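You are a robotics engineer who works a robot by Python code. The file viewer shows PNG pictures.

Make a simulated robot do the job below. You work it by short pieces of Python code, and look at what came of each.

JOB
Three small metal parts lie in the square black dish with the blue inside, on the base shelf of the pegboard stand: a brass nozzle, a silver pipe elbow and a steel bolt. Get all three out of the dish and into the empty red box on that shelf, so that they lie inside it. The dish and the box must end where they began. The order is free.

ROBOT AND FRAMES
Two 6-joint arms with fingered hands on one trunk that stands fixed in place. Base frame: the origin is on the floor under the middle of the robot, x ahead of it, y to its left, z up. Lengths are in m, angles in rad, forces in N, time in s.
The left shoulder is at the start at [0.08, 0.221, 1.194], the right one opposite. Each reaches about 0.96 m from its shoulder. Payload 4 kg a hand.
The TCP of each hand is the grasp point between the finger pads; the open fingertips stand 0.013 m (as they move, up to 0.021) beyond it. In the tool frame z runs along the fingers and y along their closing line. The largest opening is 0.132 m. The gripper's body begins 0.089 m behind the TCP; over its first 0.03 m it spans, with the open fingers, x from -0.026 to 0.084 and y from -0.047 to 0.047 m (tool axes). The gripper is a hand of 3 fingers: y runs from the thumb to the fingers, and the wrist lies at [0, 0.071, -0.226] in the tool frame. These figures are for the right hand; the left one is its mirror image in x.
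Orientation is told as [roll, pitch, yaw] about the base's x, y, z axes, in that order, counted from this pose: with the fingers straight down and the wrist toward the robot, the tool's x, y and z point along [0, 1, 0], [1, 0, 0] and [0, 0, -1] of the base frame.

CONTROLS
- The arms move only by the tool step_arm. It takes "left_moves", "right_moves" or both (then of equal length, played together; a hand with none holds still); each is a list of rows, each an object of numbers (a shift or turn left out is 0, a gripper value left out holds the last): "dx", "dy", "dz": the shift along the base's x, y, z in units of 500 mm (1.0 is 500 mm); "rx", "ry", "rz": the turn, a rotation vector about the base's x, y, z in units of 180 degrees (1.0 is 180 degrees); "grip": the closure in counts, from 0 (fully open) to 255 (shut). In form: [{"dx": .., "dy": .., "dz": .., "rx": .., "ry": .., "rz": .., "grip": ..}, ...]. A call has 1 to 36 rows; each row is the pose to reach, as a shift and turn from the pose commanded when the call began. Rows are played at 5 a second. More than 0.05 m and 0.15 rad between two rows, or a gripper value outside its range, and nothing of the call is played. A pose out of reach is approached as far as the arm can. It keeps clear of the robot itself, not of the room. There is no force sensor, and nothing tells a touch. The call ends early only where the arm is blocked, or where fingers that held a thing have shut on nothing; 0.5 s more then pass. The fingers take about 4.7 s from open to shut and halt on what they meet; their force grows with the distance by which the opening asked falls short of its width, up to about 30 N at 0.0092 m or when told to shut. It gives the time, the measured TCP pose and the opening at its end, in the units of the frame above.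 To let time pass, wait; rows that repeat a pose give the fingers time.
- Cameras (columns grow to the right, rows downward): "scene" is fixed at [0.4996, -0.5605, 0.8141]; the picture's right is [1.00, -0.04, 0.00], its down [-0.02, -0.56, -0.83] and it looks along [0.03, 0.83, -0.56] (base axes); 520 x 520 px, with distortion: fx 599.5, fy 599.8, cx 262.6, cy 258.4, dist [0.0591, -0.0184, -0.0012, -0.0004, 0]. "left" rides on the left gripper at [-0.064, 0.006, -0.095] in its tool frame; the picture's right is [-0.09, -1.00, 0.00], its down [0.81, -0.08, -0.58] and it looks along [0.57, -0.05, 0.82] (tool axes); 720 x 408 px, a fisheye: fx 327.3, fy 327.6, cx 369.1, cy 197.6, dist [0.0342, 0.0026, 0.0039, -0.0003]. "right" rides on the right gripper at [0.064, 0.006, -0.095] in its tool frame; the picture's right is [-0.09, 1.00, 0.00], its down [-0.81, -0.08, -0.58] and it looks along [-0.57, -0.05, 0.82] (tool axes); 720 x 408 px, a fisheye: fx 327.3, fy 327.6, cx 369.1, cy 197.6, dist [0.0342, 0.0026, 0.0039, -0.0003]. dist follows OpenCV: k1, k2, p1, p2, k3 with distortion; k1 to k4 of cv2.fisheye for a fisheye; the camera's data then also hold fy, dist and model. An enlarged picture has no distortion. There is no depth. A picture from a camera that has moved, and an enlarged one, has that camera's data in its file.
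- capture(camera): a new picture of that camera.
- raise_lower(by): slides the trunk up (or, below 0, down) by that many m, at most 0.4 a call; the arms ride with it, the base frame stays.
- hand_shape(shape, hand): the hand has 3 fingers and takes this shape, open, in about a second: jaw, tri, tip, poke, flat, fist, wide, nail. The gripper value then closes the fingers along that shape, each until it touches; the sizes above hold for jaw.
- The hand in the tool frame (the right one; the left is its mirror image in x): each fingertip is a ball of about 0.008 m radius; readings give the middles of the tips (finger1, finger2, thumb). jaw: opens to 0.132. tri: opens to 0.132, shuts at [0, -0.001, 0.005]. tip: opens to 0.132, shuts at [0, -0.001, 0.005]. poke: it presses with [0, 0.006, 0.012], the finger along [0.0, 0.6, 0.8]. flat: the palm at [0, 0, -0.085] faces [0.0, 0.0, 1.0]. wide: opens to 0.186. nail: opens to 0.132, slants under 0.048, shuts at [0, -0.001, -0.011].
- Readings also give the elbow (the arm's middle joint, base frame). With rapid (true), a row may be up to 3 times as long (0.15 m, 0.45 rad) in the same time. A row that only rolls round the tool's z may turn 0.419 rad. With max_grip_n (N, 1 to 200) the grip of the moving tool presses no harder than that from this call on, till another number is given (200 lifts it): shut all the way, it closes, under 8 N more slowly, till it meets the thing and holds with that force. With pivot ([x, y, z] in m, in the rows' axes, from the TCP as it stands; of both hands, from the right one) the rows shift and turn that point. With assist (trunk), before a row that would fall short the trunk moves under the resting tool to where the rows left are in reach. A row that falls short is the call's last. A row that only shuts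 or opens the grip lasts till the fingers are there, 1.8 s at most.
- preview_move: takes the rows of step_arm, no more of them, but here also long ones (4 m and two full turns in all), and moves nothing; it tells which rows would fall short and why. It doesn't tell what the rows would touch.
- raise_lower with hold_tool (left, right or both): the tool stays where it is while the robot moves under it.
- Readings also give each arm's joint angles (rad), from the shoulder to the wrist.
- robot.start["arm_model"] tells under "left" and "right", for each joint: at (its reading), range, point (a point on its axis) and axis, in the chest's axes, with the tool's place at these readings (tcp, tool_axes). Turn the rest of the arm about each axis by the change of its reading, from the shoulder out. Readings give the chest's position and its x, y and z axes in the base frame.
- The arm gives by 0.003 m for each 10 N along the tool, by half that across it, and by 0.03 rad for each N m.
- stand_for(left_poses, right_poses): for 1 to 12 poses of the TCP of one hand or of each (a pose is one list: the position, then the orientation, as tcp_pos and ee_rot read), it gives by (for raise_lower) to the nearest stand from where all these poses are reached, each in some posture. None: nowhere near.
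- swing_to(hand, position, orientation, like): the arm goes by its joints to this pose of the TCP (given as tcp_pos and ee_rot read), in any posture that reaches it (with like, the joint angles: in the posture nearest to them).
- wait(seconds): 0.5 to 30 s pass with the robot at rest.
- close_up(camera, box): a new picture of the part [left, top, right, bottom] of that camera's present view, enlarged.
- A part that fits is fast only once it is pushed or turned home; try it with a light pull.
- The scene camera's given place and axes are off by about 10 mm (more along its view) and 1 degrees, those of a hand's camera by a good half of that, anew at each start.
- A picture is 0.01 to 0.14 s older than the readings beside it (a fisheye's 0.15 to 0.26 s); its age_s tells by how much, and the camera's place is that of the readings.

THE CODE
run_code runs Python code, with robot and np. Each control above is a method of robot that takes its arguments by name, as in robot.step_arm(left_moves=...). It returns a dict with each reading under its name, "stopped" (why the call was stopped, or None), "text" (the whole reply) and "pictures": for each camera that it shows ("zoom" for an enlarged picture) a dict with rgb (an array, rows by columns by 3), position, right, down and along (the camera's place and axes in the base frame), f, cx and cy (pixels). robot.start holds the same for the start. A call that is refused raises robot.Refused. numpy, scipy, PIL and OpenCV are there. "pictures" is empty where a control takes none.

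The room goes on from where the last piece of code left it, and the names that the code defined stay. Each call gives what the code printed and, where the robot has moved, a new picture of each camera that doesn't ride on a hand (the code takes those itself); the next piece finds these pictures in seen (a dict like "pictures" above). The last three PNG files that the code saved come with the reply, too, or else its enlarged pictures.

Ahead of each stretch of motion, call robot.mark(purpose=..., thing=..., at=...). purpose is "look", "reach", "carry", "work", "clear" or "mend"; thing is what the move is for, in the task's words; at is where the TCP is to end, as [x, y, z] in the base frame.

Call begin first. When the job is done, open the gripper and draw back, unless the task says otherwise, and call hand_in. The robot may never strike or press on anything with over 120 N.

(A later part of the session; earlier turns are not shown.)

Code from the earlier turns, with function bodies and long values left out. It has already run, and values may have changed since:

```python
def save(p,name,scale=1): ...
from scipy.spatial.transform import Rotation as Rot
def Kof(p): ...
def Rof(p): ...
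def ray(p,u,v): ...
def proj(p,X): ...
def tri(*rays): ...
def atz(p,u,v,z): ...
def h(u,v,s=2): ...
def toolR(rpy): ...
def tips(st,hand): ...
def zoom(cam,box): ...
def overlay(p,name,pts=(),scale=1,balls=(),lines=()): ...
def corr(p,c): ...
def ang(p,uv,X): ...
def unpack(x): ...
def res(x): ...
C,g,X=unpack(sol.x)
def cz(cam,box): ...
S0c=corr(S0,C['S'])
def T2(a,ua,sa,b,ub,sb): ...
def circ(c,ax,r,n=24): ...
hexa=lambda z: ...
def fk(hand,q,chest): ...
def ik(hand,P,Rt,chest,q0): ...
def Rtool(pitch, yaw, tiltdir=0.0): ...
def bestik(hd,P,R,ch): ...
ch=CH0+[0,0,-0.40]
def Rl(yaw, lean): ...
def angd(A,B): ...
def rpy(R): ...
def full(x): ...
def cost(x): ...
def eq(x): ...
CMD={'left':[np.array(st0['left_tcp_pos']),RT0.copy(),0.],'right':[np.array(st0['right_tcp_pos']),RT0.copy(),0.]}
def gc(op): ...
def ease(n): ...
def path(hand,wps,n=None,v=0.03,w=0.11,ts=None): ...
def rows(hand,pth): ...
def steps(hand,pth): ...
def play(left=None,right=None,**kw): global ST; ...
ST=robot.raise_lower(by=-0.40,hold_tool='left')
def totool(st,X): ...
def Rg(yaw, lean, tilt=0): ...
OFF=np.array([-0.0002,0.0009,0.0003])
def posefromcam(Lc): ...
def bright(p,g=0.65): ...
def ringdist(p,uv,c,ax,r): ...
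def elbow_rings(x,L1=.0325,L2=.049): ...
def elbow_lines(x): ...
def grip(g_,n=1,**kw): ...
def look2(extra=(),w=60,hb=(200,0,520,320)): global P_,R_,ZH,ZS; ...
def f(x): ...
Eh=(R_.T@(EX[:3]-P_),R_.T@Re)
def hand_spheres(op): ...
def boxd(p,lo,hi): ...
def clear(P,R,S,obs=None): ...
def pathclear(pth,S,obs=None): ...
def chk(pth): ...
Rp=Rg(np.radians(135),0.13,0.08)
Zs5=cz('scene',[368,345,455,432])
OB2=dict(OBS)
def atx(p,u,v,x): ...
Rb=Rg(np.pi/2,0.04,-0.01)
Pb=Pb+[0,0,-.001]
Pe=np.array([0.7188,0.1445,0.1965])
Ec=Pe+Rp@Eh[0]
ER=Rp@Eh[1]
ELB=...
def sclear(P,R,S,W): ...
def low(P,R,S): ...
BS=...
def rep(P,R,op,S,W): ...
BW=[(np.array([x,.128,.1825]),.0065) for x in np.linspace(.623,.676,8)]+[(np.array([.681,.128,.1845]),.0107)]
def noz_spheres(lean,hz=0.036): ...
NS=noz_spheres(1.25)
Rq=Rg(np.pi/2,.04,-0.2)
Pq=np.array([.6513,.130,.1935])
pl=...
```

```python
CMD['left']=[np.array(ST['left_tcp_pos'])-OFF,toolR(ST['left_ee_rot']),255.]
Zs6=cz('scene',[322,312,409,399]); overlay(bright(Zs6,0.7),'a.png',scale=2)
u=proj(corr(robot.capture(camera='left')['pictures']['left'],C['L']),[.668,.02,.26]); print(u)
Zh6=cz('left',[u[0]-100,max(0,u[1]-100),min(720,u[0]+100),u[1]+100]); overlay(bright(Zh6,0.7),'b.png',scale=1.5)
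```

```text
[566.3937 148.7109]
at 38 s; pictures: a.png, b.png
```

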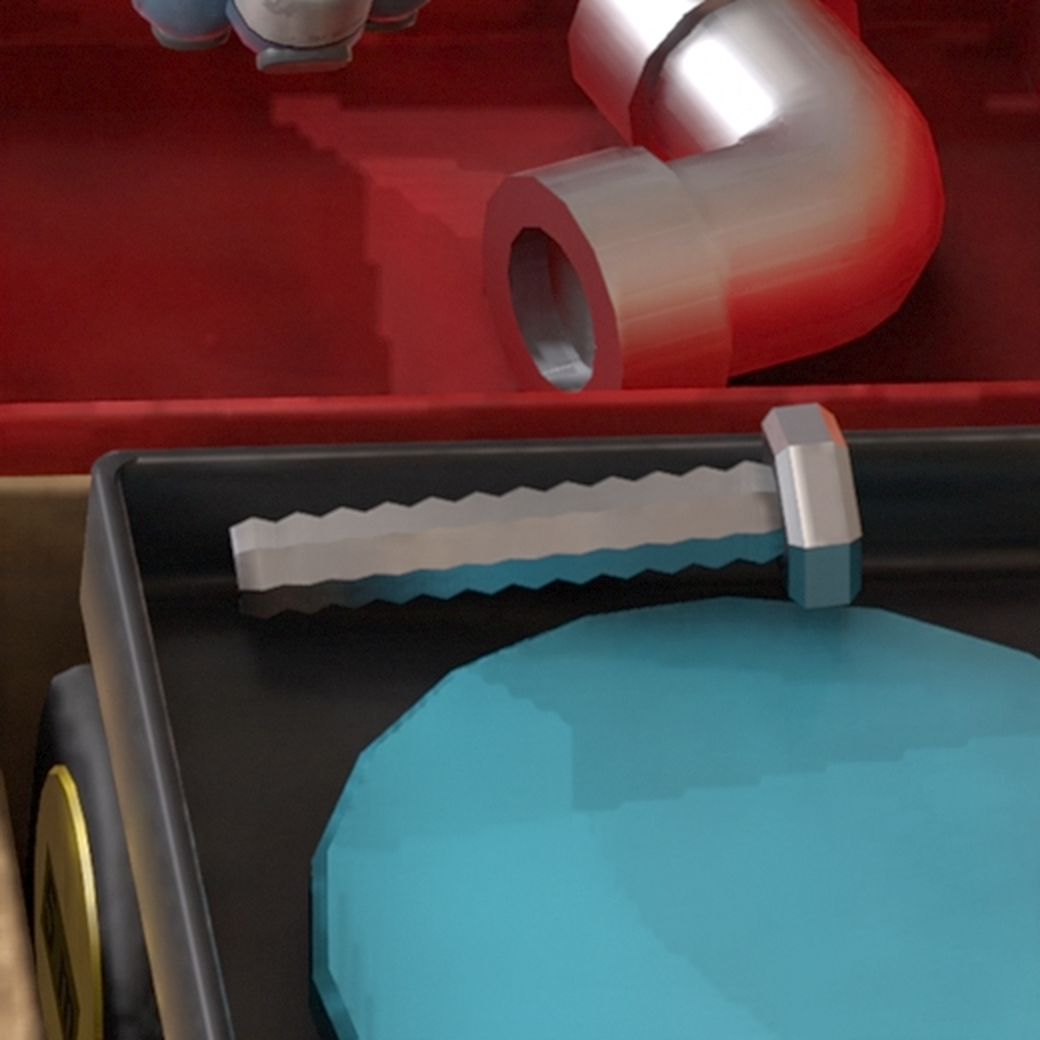

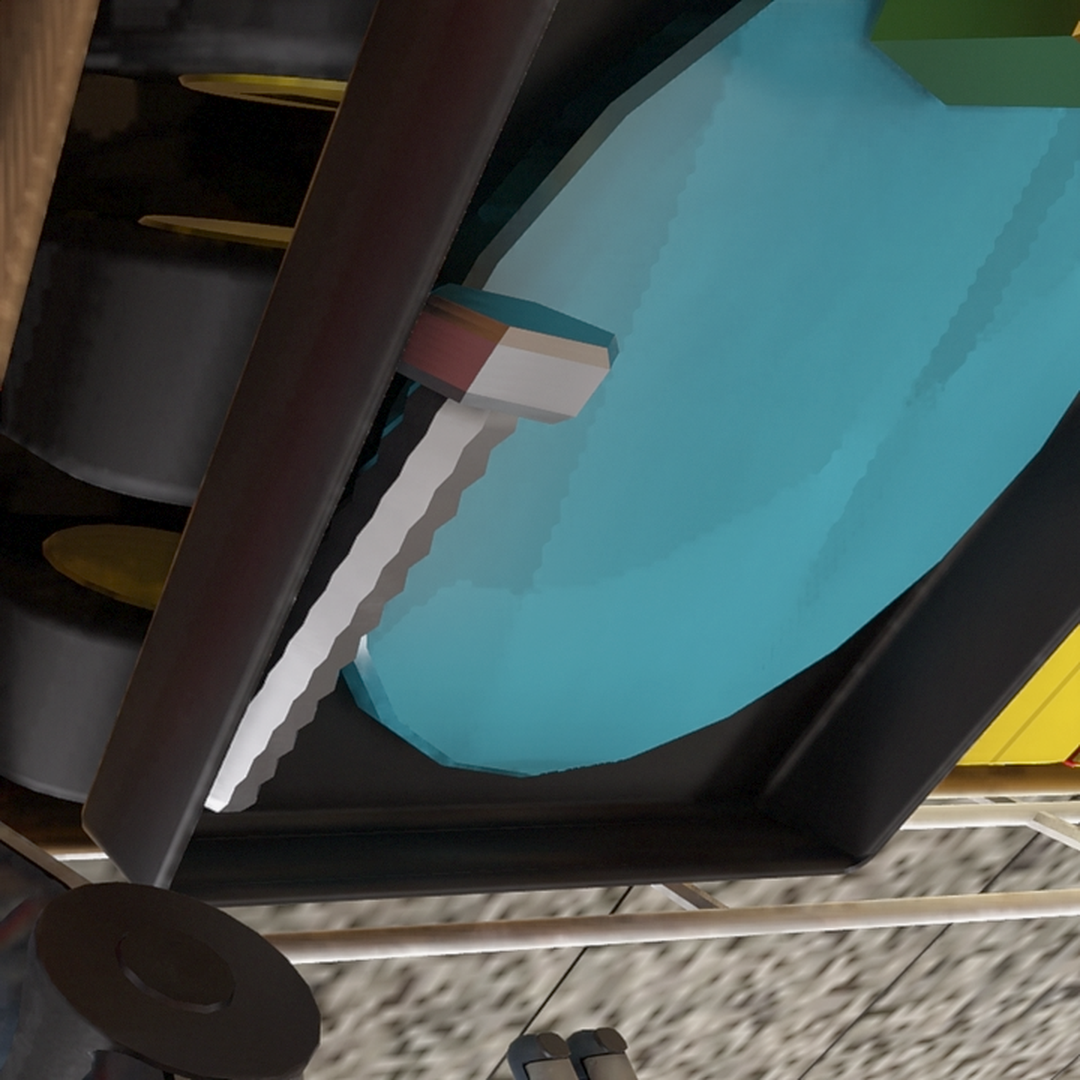

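```python
print('head top',T2(Zs6,(818,403),2,Zh6,(498,344),1.5),T2(Zs6,(775,406),2,Zh6,(467,393),1.5))
print('head next',T2(Zs6,(833,443),2,Zh6,(611,368),1.5),T2(Zs6,(789,446),2,Zh6,(575,417),1.5))
print('tip top',T2(Zs6,(245,519),2,Zh6,(226,803),1.5),T2(Zs6,(248,551),2,Zh6,(254,802),1.5))
for z in(.256,.2575,.259): print('tip',atz(Zs6,*h(238,568),z))
for z in(.261,.2625): print('head',atz(Zs6,*h(813,505),z))
print('dish',atz(Zs6,*h(112,457),.261),atz(Zs6,*h(600,450),.261),atz(Zs6,*h(600,436),.261),T2(Zs6,(98,462),2,Zh6,(155,885),1.5))
print('noz',T2(Zs5,(623,517),2,Zh6,(946,105),1.5))
```

```text
head top (array([0.6994, 0.0327, 0.2681]), np.float64(0.0002)) (array([0.6946, 0.033 , 0.2676]), np.float64(0.0003))
head next (array([0.6985, 0.0222, 0.2718]), np.float64(0.0001)) (array([0.6936, 0.0225, 0.2712]), np.float64(0.0002))
tip top (array([0.6359, 0.0283, 0.2564]), np.float64(0.0003)) (array([0.6356, 0.0234, 0.2561]), np.float64(0.0004))
tip [0.6338 0.0211 0.256 ]
tip [0.6334 0.0196 0.2575]
tip [0.6331 0.018  0.259 ]
head [0.6981 0.0239 0.261 ]
head [0.6976 0.0223 0.2625]
dish [0.6211 0.0341 0.261 ] [0.6761 0.0335 0.261 ] [0.6765 0.0358 0.261 ] (array([0.6213, 0.0356, 0.2579]), np.float64(0.0015))
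noz (array([ 0.7255, -0.0287,  0.2515]), np.float64(0.0004))
at 38 s; pictures: none, as the robot has not moved
```

```python
Rs=Rg(np.pi/2,.04,0)
robot.mark(purpose='mend',thing='steel bolt',at=[0.69,0.01,0.28])
pl=path('left',[([.668,.075,.305],Rg(np.pi/2,.04,-.1),gc(0.035))],n=6)
if chk(pl):
    play(pl)
    ST=robot.hand_shape(shape='nail',hand='left'); print(ST['text'][:330]); CMD['left'][2]=0.
    pl=path('left',[([.689,.014,.293],Rs,gc(0.034))],n=14)
    if chk(pl):
        play(pl); look2(w=65,hb=(220,0,520,300)); print(tips(ST,'left'))
```

```text
steps (6, np.float64(0.014003236233099847), np.float64(0.021502104455309805)) ikerr 0.0000 min [-0.091   0.518   0.      1.1262  0.7906 -1.5959  1.602 ] max [ 0.009   0.5766  0.      1.1647  0.883  -1.5904  1.7314] dq [0.0246 0.0151 0.     0.0126 0.0238 0.0026 0.0343]
every row is in reach
left fingertips at the last pose, as now bent (base frame): [[0.68, 0.08, 0.302], [0.656, 0.08, 0.3], [0.668, 0.072, 0.303]]
clock: 39.8
left_tcp_pos: [0.6669, 0.0766, 0.3047]
left_ee_rot: [-0.04, 0.103, 1.574]
left_opening: 0.035
left_shape: jaw
left_fingertips: [[-0.0121, 0.0255, 0.0048], [0.0118, 0.0249, 0.0052], [-0.0004, -0.0258, 0.004]]
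left_joint angles: [-0.087, 0.574, 0.0, 1.175, 0.792, -1.6, 1.735]
left_elbow: [0.3127, 0.2012, 0.4995]
right_tcp_pos: [0.4092, -0.2202, 0.1605]
right_ee_rot: [-0.003, -0.398, 0.005]
right_opening: 0.1319
right_shape: jaw
right_fingertips: [[0.0126, 0.0737, 0.0053], [-0.0115, 0.0735, 0.0052], [-0.0001, -0.075, 0.0043]]
right_joint angles: [-0.002, -0.199, 0.0, 1.813, -0.002, -1.913, -0.003]
right_elbow: [0.044, -0.2221, 0.4175]
left joints allow a turn about the tool's z of: [0.873, -1.222]
trunk travel left (down, up): [-0.047, 0.793]
chest position: [0.0024, -0.0006, 0.7934]
chest axes: [[1.0, 0.0, -0.0023], [0.0, 1.0, 0.0002], [0.0023, -0.0002, 1.0]]
stopped None | cmd [0.668 0.075 0.305] [-0.04    0.1     1.5708]
clock: 40.7
left_tcp_pos: [0.6669, 0.0764, 0.3047]
left_ee_rot: [-0.041, 0.104, 1.572]
left_opening: 0.1311
left_shape: nail
left_fingertips: [[-0.012, 0.0717, 0.0057], [0.0124, 0.0716, 0.0055], [0.0002, -0.0733, 0.0048]]
left_joint angles: [-0.087, 0.574, 0.0, 1.175, 0.792, -1.599, 1.735]
left_elbow: [0.3127, 0.2012, 0.4995]
ri
steps (14, np.float64(0.007300925068203561), np.float64(0.011126046697815728)) ikerr 0.0000 min [-0.2232  0.574   0.      0.9452  0.6748 -1.599   1.7319] max [-0.087   0.6965  0.      1.175   0.792  -1.4542  1.764 ] dq [0.0148 0.0136 0.     0.0251 0.013  0.0158 0.0038]
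every row is in reach
left fingertips at the last pose, as now bent (base frame): [[0.701, 0.087, 0.288], [0.677, 0.087, 0.287], [0.689, -0.059, 0.289]]
clock: 44.1
left_tcp_pos: [0.6899, 0.0148, 0.2939]
left_ee_rot: [-0.045, 0.0, 1.571]
left_opening: 0.0359
left_shape: nail
left_fingertips: [[-0.0124, 0.0269, -0.0104], [0.0121, 0.0273, -0.0107], [0.0002, -0.027, -0.0117]]
left_joint angles: [-0.222, 0.691, 0.0, 0.967, 0.672, -1.459, 1.77]
left_elbow: [0.3396, 0.1612, 0.5299]
right_tcp_pos: [0.4092, -0.2203, 0.1604]
right_ee_rot: [-0.003, -0.398, 0.005]
right_opening: 0.1319
right_shape: jaw
right_fingertips: [[0.0126, 0.0737, 0.0053], [-0.0115, 0.0735, 0.0052], [-0.0001, -0.075, 0.0043]]
right_joint angles: [-0.002, -0.199, 0.0, 1.815, -0.002, -1.913, -0.003]
right_elbow: [0.044, -0.2221, 0.4175]
left joints allow a turn about the tool's z of: [0.698, -1.047]
trunk travel left (down, up): [-0.047, 0.793]
chest position: [0.0025, -0.0007, 0.7934]
chest axes: [[1.0, 0.0, -0.0024], [0.0, 1.0, 0.0004], [0.0024, -0.0004, 1.0]]
stopped None | cmd [0.689 0.014 0.293] [-0.04    0.      1.5708]
pose now [0.6898 0.0159 0.294 ] [-0.044  -0.0017  1.5703]
[[ 0.7018  0.0417  0.3048]
 [ 0.6773  0.0421  0.304 ]
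 [ 0.6892 -0.0122  0.3056]]
at 44 s; pictures: scene, a.png, b.png
```

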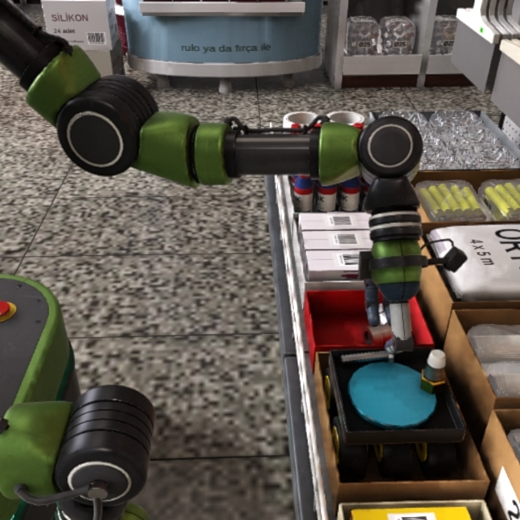

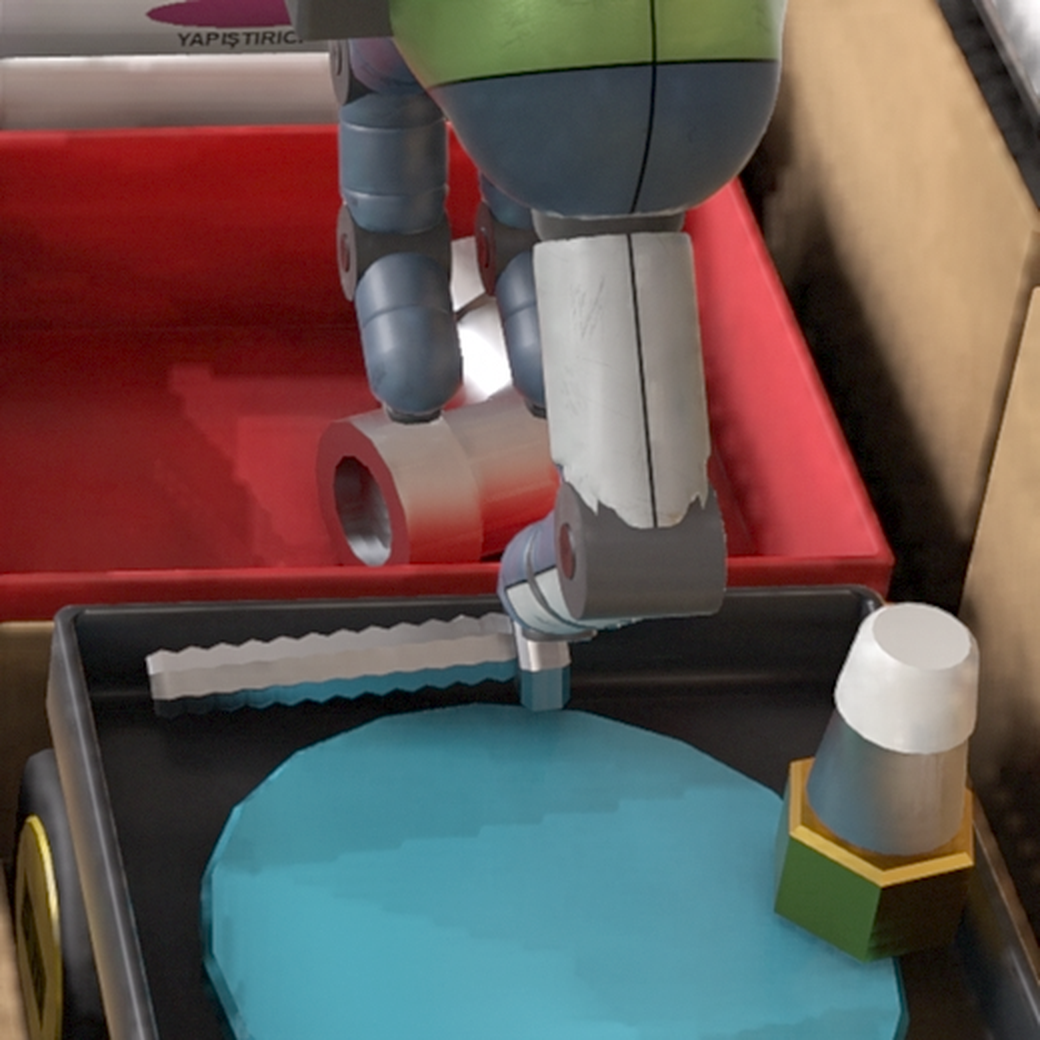

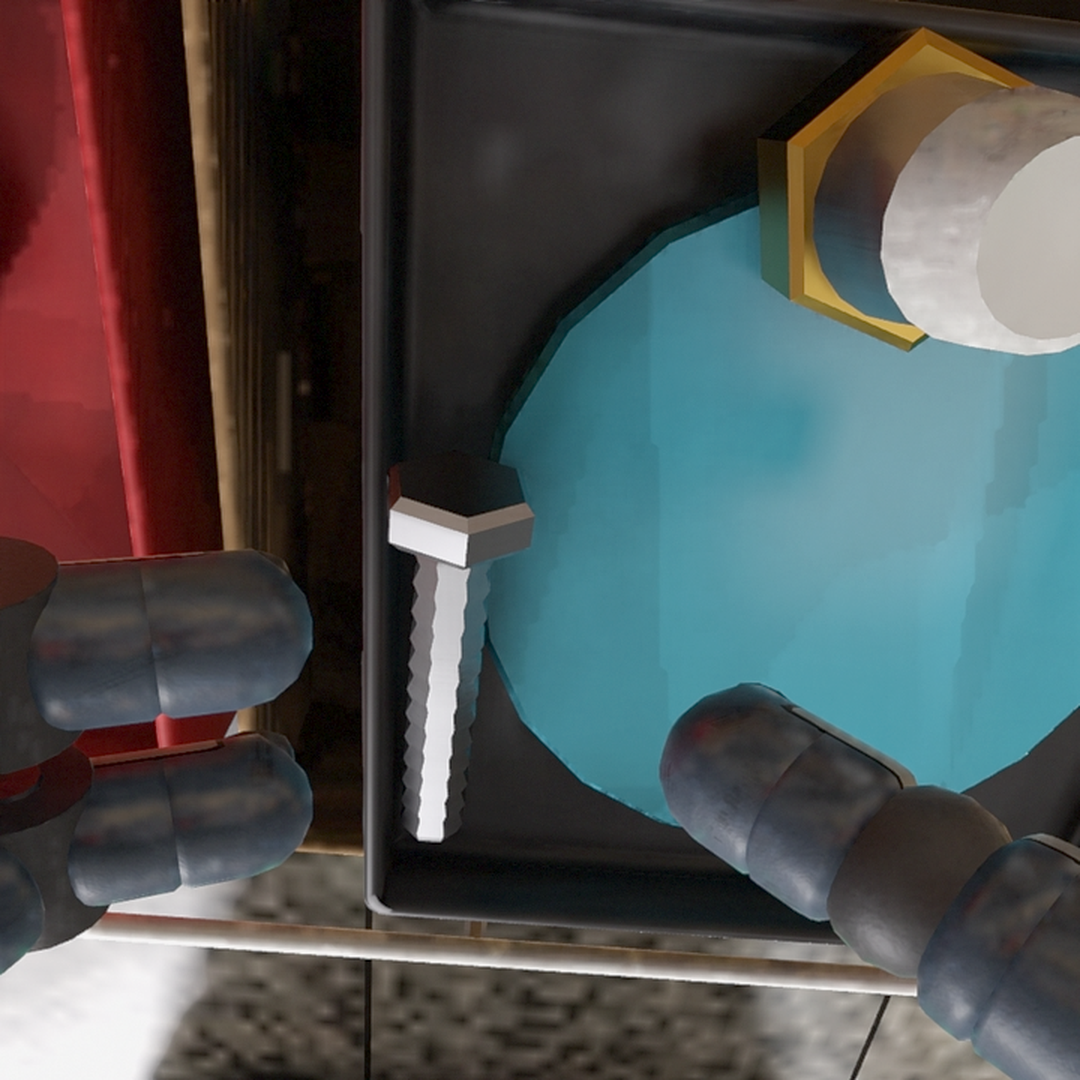

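```python
print('head',T2(Zs6,(833,443),2,ZH,(468,533),1.5),T2(Zs6,(818,403),2,ZH,(389,509),1.5),T2(Zs6,(789,446),2,ZH,(466,564),1.5),T2(Zs6,(851,544),2,ZH,(533,517),1.5))
print('tip',T2(Zs6,(236,526),2,ZH,(417,840),1.5),T2(Zs6,(238,553),2,ZH,(443,841),1.5))
print('dish corner',T2(Zs6,(108,458),2,ZH,(374,903),1.5),[atz(ZH,*h(*q_,1.5),.261) for q_ in [(362,400),(388,400),(600,920)]])
print('noz',T2(Zs5,(647,297),2,ZH,(790,300),1.5),T2(Zs5,(645,403),2,ZH,(908,351),1.5),T2(Zs5,(917,336),2,ZH,(922,30),1.5))
T=tips(ST,'left'); u=proj(S0c,T[1]); Zn=cz('scene',[u[0]-35,u[1]-35,u[0]+52,u[1]+52]); overlay(bright(Zn),'a.png',balls=[(t,.0075) for t in T],pts=[T[1]+[0,0,-.0105]],scale=2)
Lc=corr(robot.capture(camera='left')['pictures']['left'],C['L']); u=proj(Lc,T[1]); Zn2=cz('left',[u[0]-70,u[1]-75,u[0]+50,u[1]+45]); overlay(bright(Zn2,.5),'b.png',balls=[(t,.0075) for t in T],pts=[T[1]+[0,0,-.0105]],scale=1.5)
```

```text
head (array([0.6984, 0.0217, 0.2722]), np.float64(0.0)) (array([0.6994, 0.0323, 0.2686]), np.float64(0.0001)) (array([0.6937, 0.0218, 0.2717]), np.float64(0.0001)) (array([0.6991, 0.0132, 0.2654]), np.float64(0.0003))
tip (array([0.6343, 0.0276, 0.2566]), np.float64(0.0003)) (array([0.634 , 0.0232, 0.2564]), np.float64(0.0))
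dish corner (array([0.621 , 0.035 , 0.2598]), np.float64(0.0002)) [array([0.7109, 0.037 , 0.261 ]), array([0.7113, 0.0337, 0.261 ]), array([ 0.6221, -0.0064,  0.261 ])]
noz (array([ 0.7295, -0.0139,  0.2691]), np.float64(0.0001)) (array([ 0.7253, -0.0294,  0.2691]), np.float64(0.0001)) (array([ 0.7561, -0.0212,  0.2696]), np.float64(0.0002))
at 44 s; pictures: a.png, b.png
```

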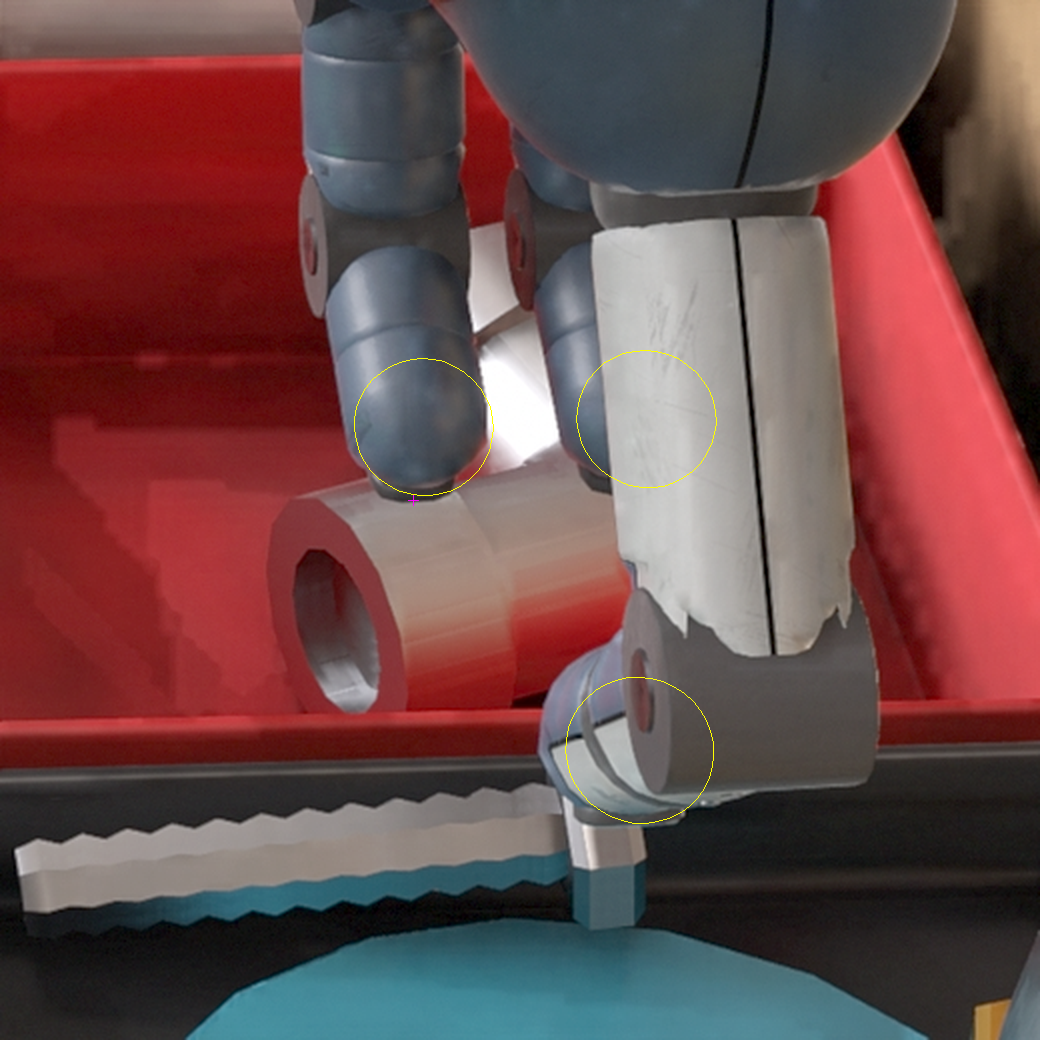

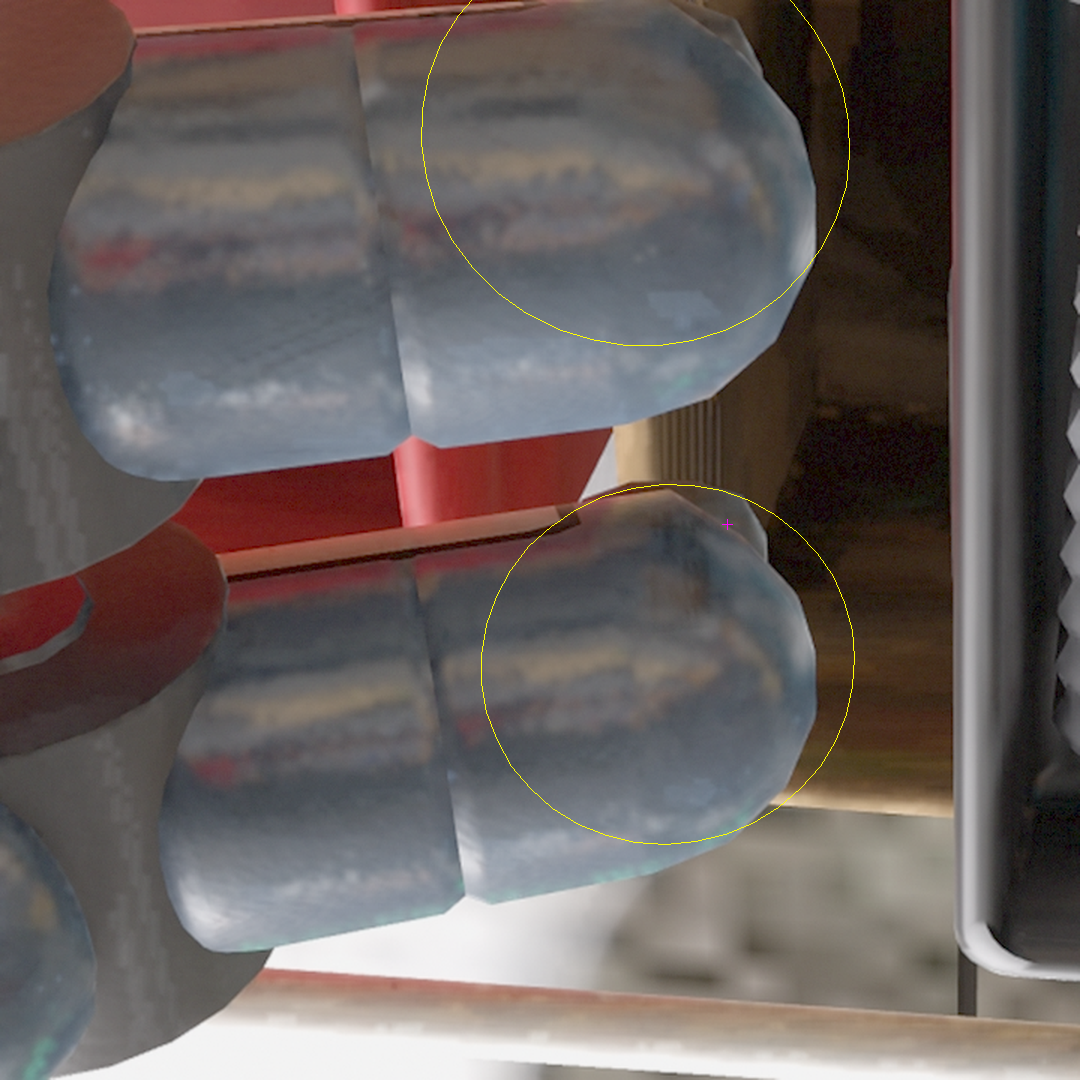

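```python
f2=np.array([.012,.0275,-.0107])
Ps0=np.array([.698,.0053,.2594]); F0=Ps0+Rs@f2
def sweep(t):
    R=Rg(np.radians(90-38*t),.04,0); F=F0+np.array([-.009*t**2,-.046*t,0]); return F-R@f2,R
for t in(0,.35,.7,1): P,R=sweep(t); print(t,P,ik('left',P,R,ch,ST['left_joint angles']))
print(ik('left',np.array([.663,-.005,.252]),Rg(np.radians(45),.05,0),ch,ST['left_joint angles']))
g_=CMD['left'][2]
pl=path('left',[(Ps0+[0,0.001,.012],Rs,None),(Ps0,Rs,None)],n=7)+[(*sweep(t),g_) for t in(.05,.13,.23,.32,.38)]
if chk(pl):
    robot.mark(purpose='mend',thing='steel bolt',at=list(map(float,sweep(1)[0])))
    play(pl); look2(w=65,hb=(220,0,520,300)); print(tips(ST,'left'))
```

```text
0 [0.698  0.0053 0.2594] (array([-0.2337,  0.7622,  0.    ,  0.7277,  0.6908, -1.3297,  1.6749]), np.float64(1.1820148650177048e-12))
0.35 [ 0.6902 -0.0129  0.2594] (array([-0.258 ,  0.8398,  0.    ,  0.5817,  0.7084, -1.4106,  1.4689]), np.float64(1.5655848377516127e-13))
0.7 [ 0.68   -0.0295  0.2594] (array([-0.2859,  0.946 ,  0.    ,  0.373 ,  0.6975, -1.4623,  1.248 ]), np.float64(8.08613037971092e-09))
1 [ 0.6694 -0.0425  0.2594] (array([-0.3131,  1.0267,  0.    ,  0.211 ,  0.6639, -1.4919,  1.0643]), np.float64(0.0031383146479302777))
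(array([-0.2626,  0.9502,  0.    ,  0.3412,  0.6161, -1.6377,  0.9618]), np.float64(4.311310177432194e-09))
steps (12, np.float64(0.007890514527275629), np.float64(0.06632251157578431)) ikerr 0.0000 min [-0.2603  0.691   0.      0.5675  0.672  -1.459   1.451 ] max [-0.222   0.8471  0.      0.967   0.7085 -1.3297  1.77  ] dq [0.007  0.0221 0.     0.0518 0.0057 0.0279 0.0587]
every row is in reach
left fingertips at the last pose, as now bent (base frame): [[0.707, 0.009, 0.272], [0.684, 0.016, 0.271], [0.682, -0.038, 0.272]]
clock: 47.2
left_tcp_pos: [0.6921, -0.0132, 0.2662]
left_ee_rot: [-0.042, -0.01, 1.323]
left_opening: 0.0349
left_shape: nail
left_fingertips: [[-0.0126, 0.0255, -0.0112], [0.0113, 0.0254, -0.0106], [0.0002, -0.027, -0.0117]]
left_joint angles: [-0.26, 0.843, 0.0, 0.602, 0.695, -1.435, 1.473]
left_elbow: [0.3747, 0.1409, 0.5735]
right_tcp_pos: [0.4092, -0.2203, 0.1606]
right_ee_rot: [-0.003, -0.399, 0.003]
right_opening: 0.1319
right_shape: jaw
right_fingertips: [[0.0126, 0.0737, 0.0053], [-0.0115, 0.0735, 0.0052], [-0.0001, -0.075, 0.0043]]
right_joint angles: [0.0, -0.199, 0.0, 1.812, -0.002, -1.913, -0.003]
right_elbow: [0.044, -0.2221, 0.4175]
left joints allow a turn about the tool's z of: [0.175, -1.222]
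trunk travel left (down, up): [-0.047, 0.793]
chest position: [0.0009, -0.0009, 0.7944]
chest axes: [[1.0, 0.0, -0.001], [0.0, 1.0, 0.0004], [0.001, -0.0004, 1.0]]
stopped None | cmd [ 0.6895 -0.0144  0.2594] [-0.04   -0.      1.3188]
pose now [ 0.693  -0.0125  0.2646] [-0.0438 -0.0113  1.3213]
[[ 0.7101  0.0084  0.2782]
 [ 0.6869  0.0142  0.2766]
 [ 0.6848 -0.0393  0.2776]]
at 47 s; pictures: scene, a.png, b.png
```

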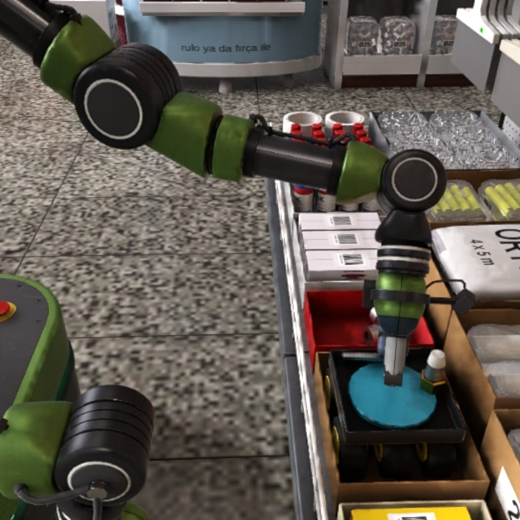

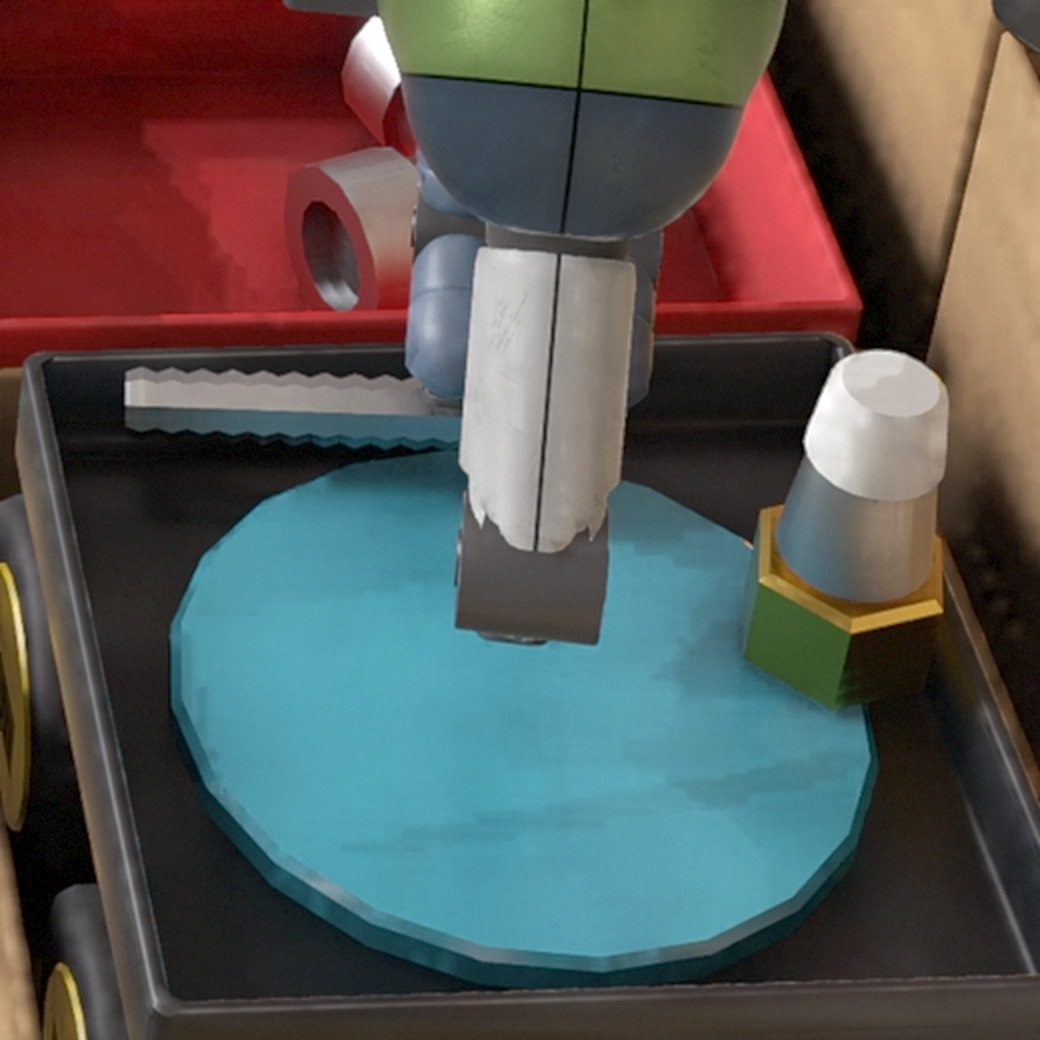

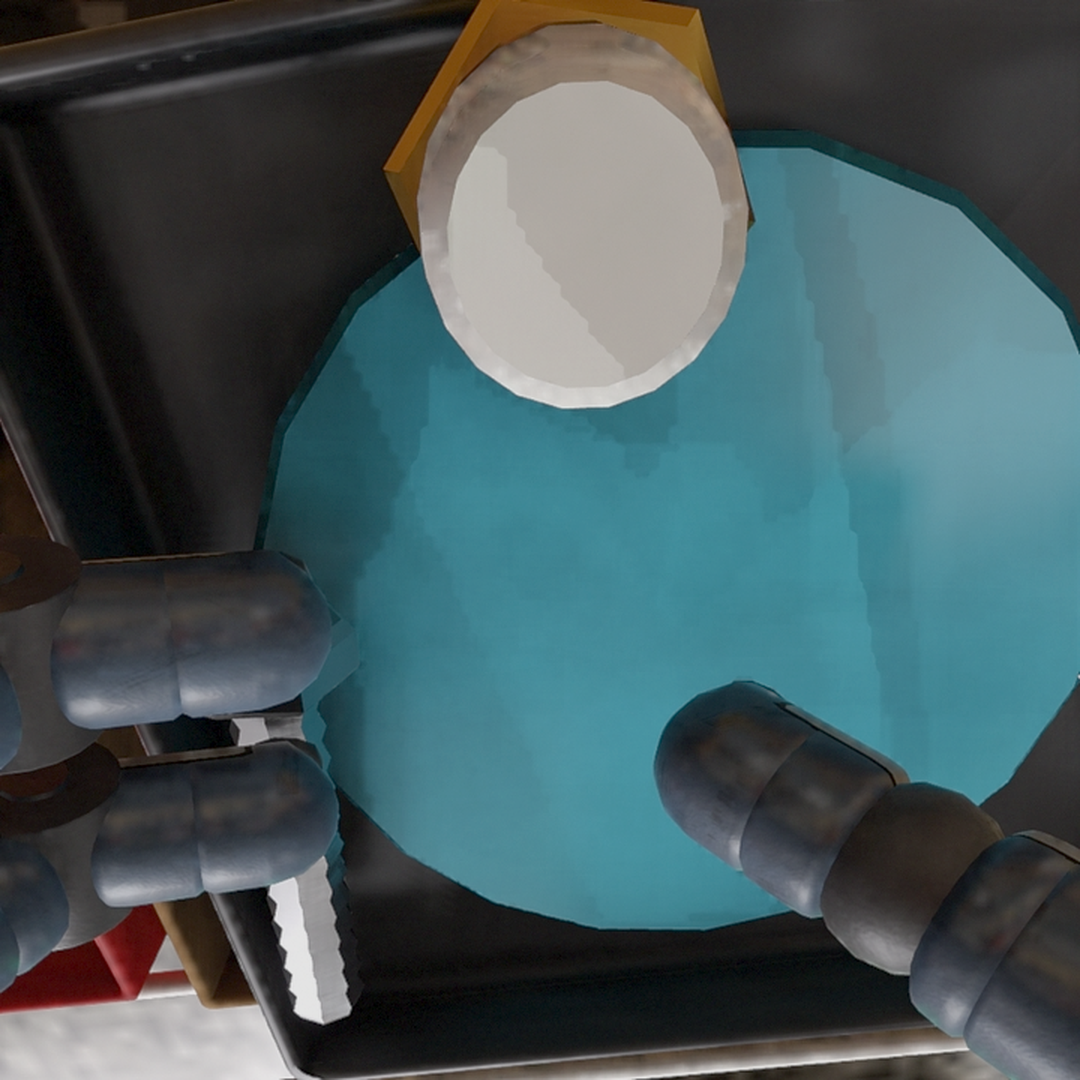

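```python
f1=np.array([-.0115,.0275,-.0107])
Rs2=Rg(np.radians(80),.02,0); Ps2=np.array([.700,.032,.283])-Rs2@f1
P0=CMD['left'][0]
pl=path('left',[(P0+[0.001,0.001,.014],None,None),(Ps2,Rs2,None)],n=7)
if chk(pl):
    robot.mark(purpose='mend',thing='steel bolt',at=list(map(float,Ps2)))
    play(pl); look2(w=65,hb=(220,0,520,300)); print(tips(ST,'left'))
```

```text
steps (7, np.float64(0.00774024094751255), np.float64(0.02975603019156609)) ikerr 0.0000 min [-0.2601  0.7641  0.      0.58    0.695  -1.4863  1.4574] max [-0.2306  0.8446  0.      0.7619  0.7075 -1.4245  1.573 ] dq [0.0101 0.0246 0.     0.0452 0.0125 0.0211 0.0325]
every row is in reach
left fingertips at the last pose, as now bent (base frame): [[0.7, 0.031, 0.284], [0.676, 0.035, 0.284], [0.679, -0.017, 0.285]]
clock: 49.0
left_tcp_pos: [0.6845, 0.009, 0.275]
left_ee_rot: [-0.022, 0.001, 1.394]
left_opening: 0.0343
left_shape: nail
left_fingertips: [[-0.0126, 0.0255, -0.0112], [0.012, 0.0248, -0.0096], [0.0002, -0.027, -0.0117]]
left_joint angles: [-0.229, 0.761, 0.0, 0.78, 0.698, -1.496, 1.574]
left_elbow: [0.3593, 0.1552, 0.5484]
right_tcp_pos: [0.4092, -0.2203, 0.1605]
right_ee_rot: [-0.003, -0.398, 0.005]
right_opening: 0.1319
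right_shape: jaw
right_fingertips: [[0.0126, 0.0737, 0.0053], [-0.0115, 0.0735, 0.0052], [-0.0001, -0.075, 0.0043]]
right_joint angles: [-0.002, -0.199, 0.0, 1.815, -0.002, -1.913, -0.003]
right_elbow: [0.044, -0.2221, 0.4175]
left joints allow a turn about the tool's z of: [0.349, -1.222]
trunk travel left (down, up): [-0.047, 0.793]
chest position: [0.0024, 0.0002, 0.794]
chest axes: [[1.0, 0.0, -0.0025], [0.0, 1.0, 0.0004], [0.0025, -0.0004, 1.0]]
stopped None | cmd [0.6841 0.0069 0.2721] [-0.02    0.      1.3963]
pose now [0.6857 0.0078 0.2725] [-0.0216  0.0001  1.3919]
[[ 0.7011  0.0319  0.2864]
 [ 0.6768  0.0356  0.2843]
 [ 0.6793 -0.0175  0.2867]]
at 49 s; pictures: scene, a.png, b.png
```

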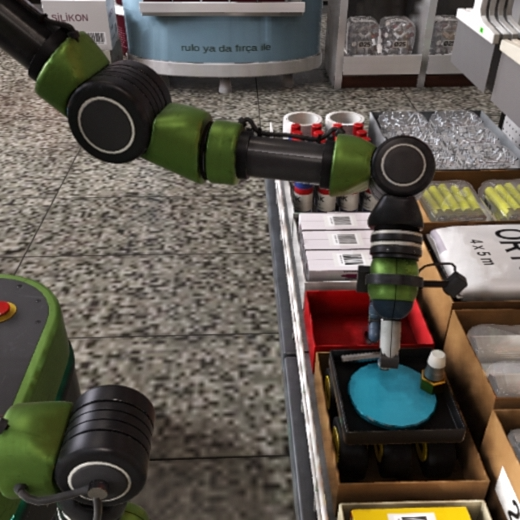

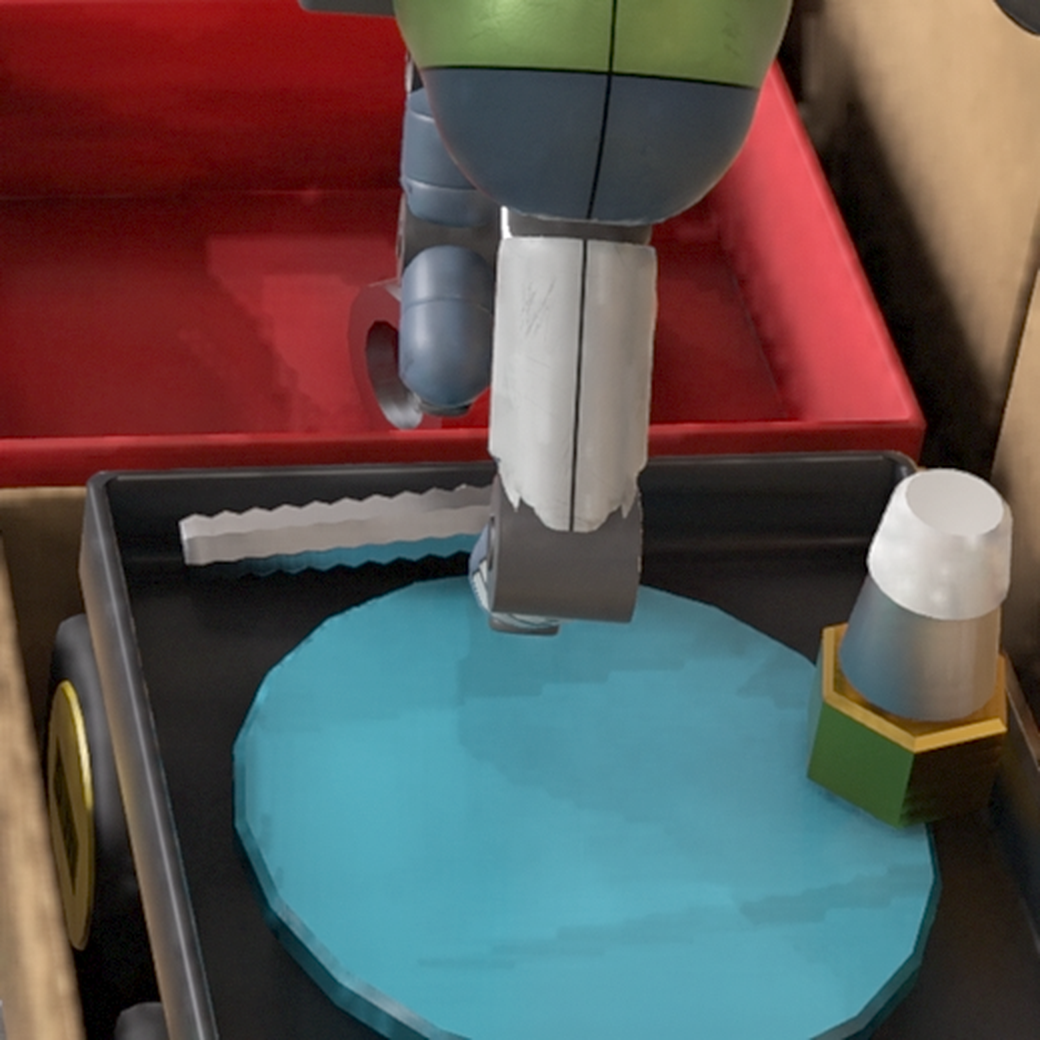

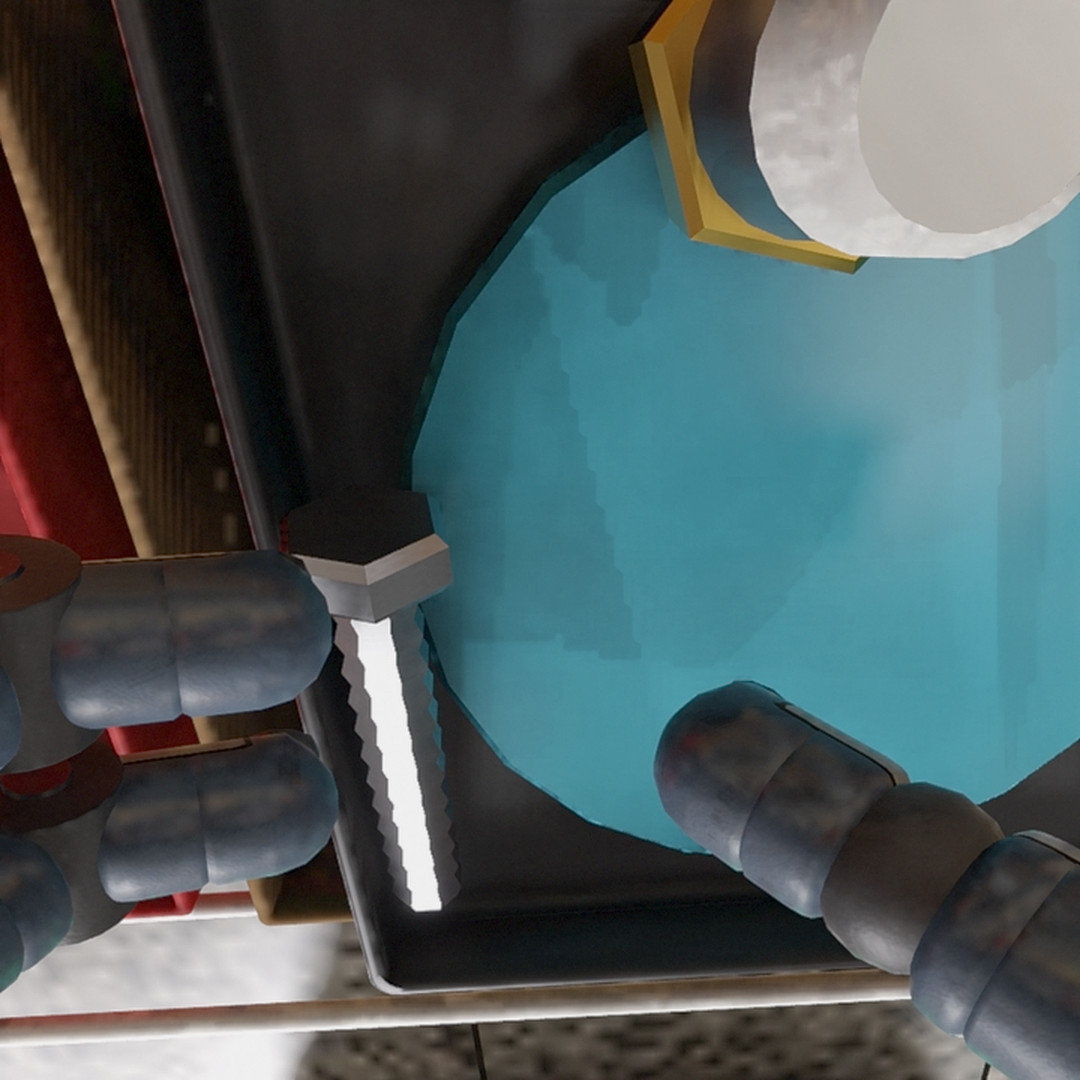

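```python
print('f2',T2(ZS,(446,358),2,ZH,(262,810),1.5),'f1',atz(ZH,*h(246,634,1.5),.2835))
print('head',T2(Zs6,(833,443),2,ZH,(368,585),1.5),T2(Zs6,(789,446),2,ZH,(373,620),1.5),T2(Zs6,(851,544),2,ZH,(448,548),1.5))
print('tip',T2(ZS,(181,521),2,ZH,(414,911),1.5))
print('noz',T2(Zs5,(647,297),2,ZH,(691,240),1.5),T2(Zs5,(645,403),2,ZH,(853,273),1.5))
print('dish corner',T2(ZS,(98,477),2,ZH,(385,984),1.5),[atz(ZH,*h(*q_,1.5),.2605) for q_ in [(185,300),(217,300)]])
print(ik('left',np.array([.66,-.02,.254]),Rg(np.radians(55),.05,0),ch,ST['left_joint angles']))
```

```text
f2 (array([0.6772, 0.0355, 0.2838]), np.float64(0.0002)) f1 [0.6993 0.0317 0.2835]
head (array([0.6984, 0.0213, 0.2725]), np.float64(0.0001)) (array([0.6937, 0.0217, 0.2717]), np.float64(0.0002)) (array([0.6993, 0.0128, 0.2656]), np.float64(0.0001))
tip (array([0.6341, 0.0276, 0.2563]), np.float64(0.0))
noz (array([ 0.7294, -0.0141,  0.2692]), np.float64(0.0002)) (array([ 0.7253, -0.0293,  0.269 ]), np.float64(0.0001))
dish corner (array([0.621 , 0.0343, 0.2598]), np.float64(0.0004)) [array([0.7266, 0.0371, 0.2605]), array([0.7263, 0.0338, 0.2605])]
(array([-0.2813,  0.8322,  0.    ,  0.5796,  0.6711, -1.6206,  1.1853]), np.float64(1.1672333194536083e-09))
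at 49 s; pictures: none, as the robot has not moved
```

```python
def arc(th,z,gap=.016,tip=(.6355,.025),L=.0625):
    t=np.radians(th); F=np.array([tip[0]+L*np.cos(t)+gap*np.sin(t),tip[1]-L*np.sin(t)+gap*np.cos(t),0])
    R=Rg(np.radians(min(80,90-th)),.02,0); P=F-R@f1; P[2]=z; return P,R
Pa,Ra=arc(0,.259,.018)
pl=path('left',[(Pa+[0,0,.008],Ra,None),(Pa,Ra,None)],n=5)+[(*arc(t,.259),g_) for t in(1,4,7.5,10.5,12)]
if chk(pl):
    robot.mark(purpose='mend',thing='steel bolt',at=list(map(float,arc(40,.254)[0])))
    play(pl); look2(w=65,hb=(220,0,520,300)); print(tips(ST,'left'))
```

```text
steps (10, np.float64(0.006182512256327158), np.float64(0.02617993877991518)) ikerr 0.0000 min [-0.2363  0.7469  0.      0.6745  0.698  -1.4995  1.5111] max [-0.2141  0.7903  0.      0.7836  0.7033 -1.4487  1.574 ] dq [0.0087 0.0099 0.     0.0223 0.0012 0.0139 0.0238]
every row is in reach
left fingertips at the last pose, as now bent (base frame): [[0.699, 0.027, 0.271], [0.676, 0.031, 0.27], [0.677, -0.021, 0.272]]
clock: 51.6
left_tcp_pos: [0.6829, 0.005, 0.2597]
left_ee_rot: [-0.021, -0.001, 1.362]
left_opening: 0.0343
left_shape: nail
left_fingertips: [[-0.0126, 0.0255, -0.0112], [0.012, 0.0248, -0.0096], [0.0002, -0.027, -0.0117]]
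left_joint angles: [-0.236, 0.785, 0.0, 0.695, 0.7, -1.466, 1.518]
left_elbow: [0.3648, 0.1522, 0.5576]
right_tcp_pos: [0.4092, -0.2203, 0.1604]
right_ee_rot: [-0.003, -0.398, 0.005]
right_opening: 0.1319
right_shape: jaw
right_fingertips: [[0.0126, 0.0737, 0.0053], [-0.0115, 0.0735, 0.0052], [-0.0001, -0.075, 0.0043]]
right_joint angles: [-0.002, -0.199, 0.0, 1.815, -0.002, -1.913, -0.003]
right_elbow: [0.044, -0.2221, 0.4175]
left joints allow a turn about the tool's z of: [0.175, -1.222]
trunk travel left (down, up): [-0.047, 0.793]
chest position: [0.0024, 0.0001, 0.794]
chest axes: [[1.0, 0.0, -0.0025], [0.0, 1.0, 0.0004], [0.0025, -0.0004, 1.0]]
stopped None | cmd [0.6832 0.0031 0.259 ] [-0.02    0.      1.3614]
pose now [0.6842 0.0047 0.26  ] [-0.0223 -0.0018  1.3614]
[[ 0.7003  0.0274  0.2712]
 [ 0.6761  0.0318  0.2691]
 [ 0.6769 -0.0213  0.2714]]
at 52 s; pictures: scene, a.png, b.png
```

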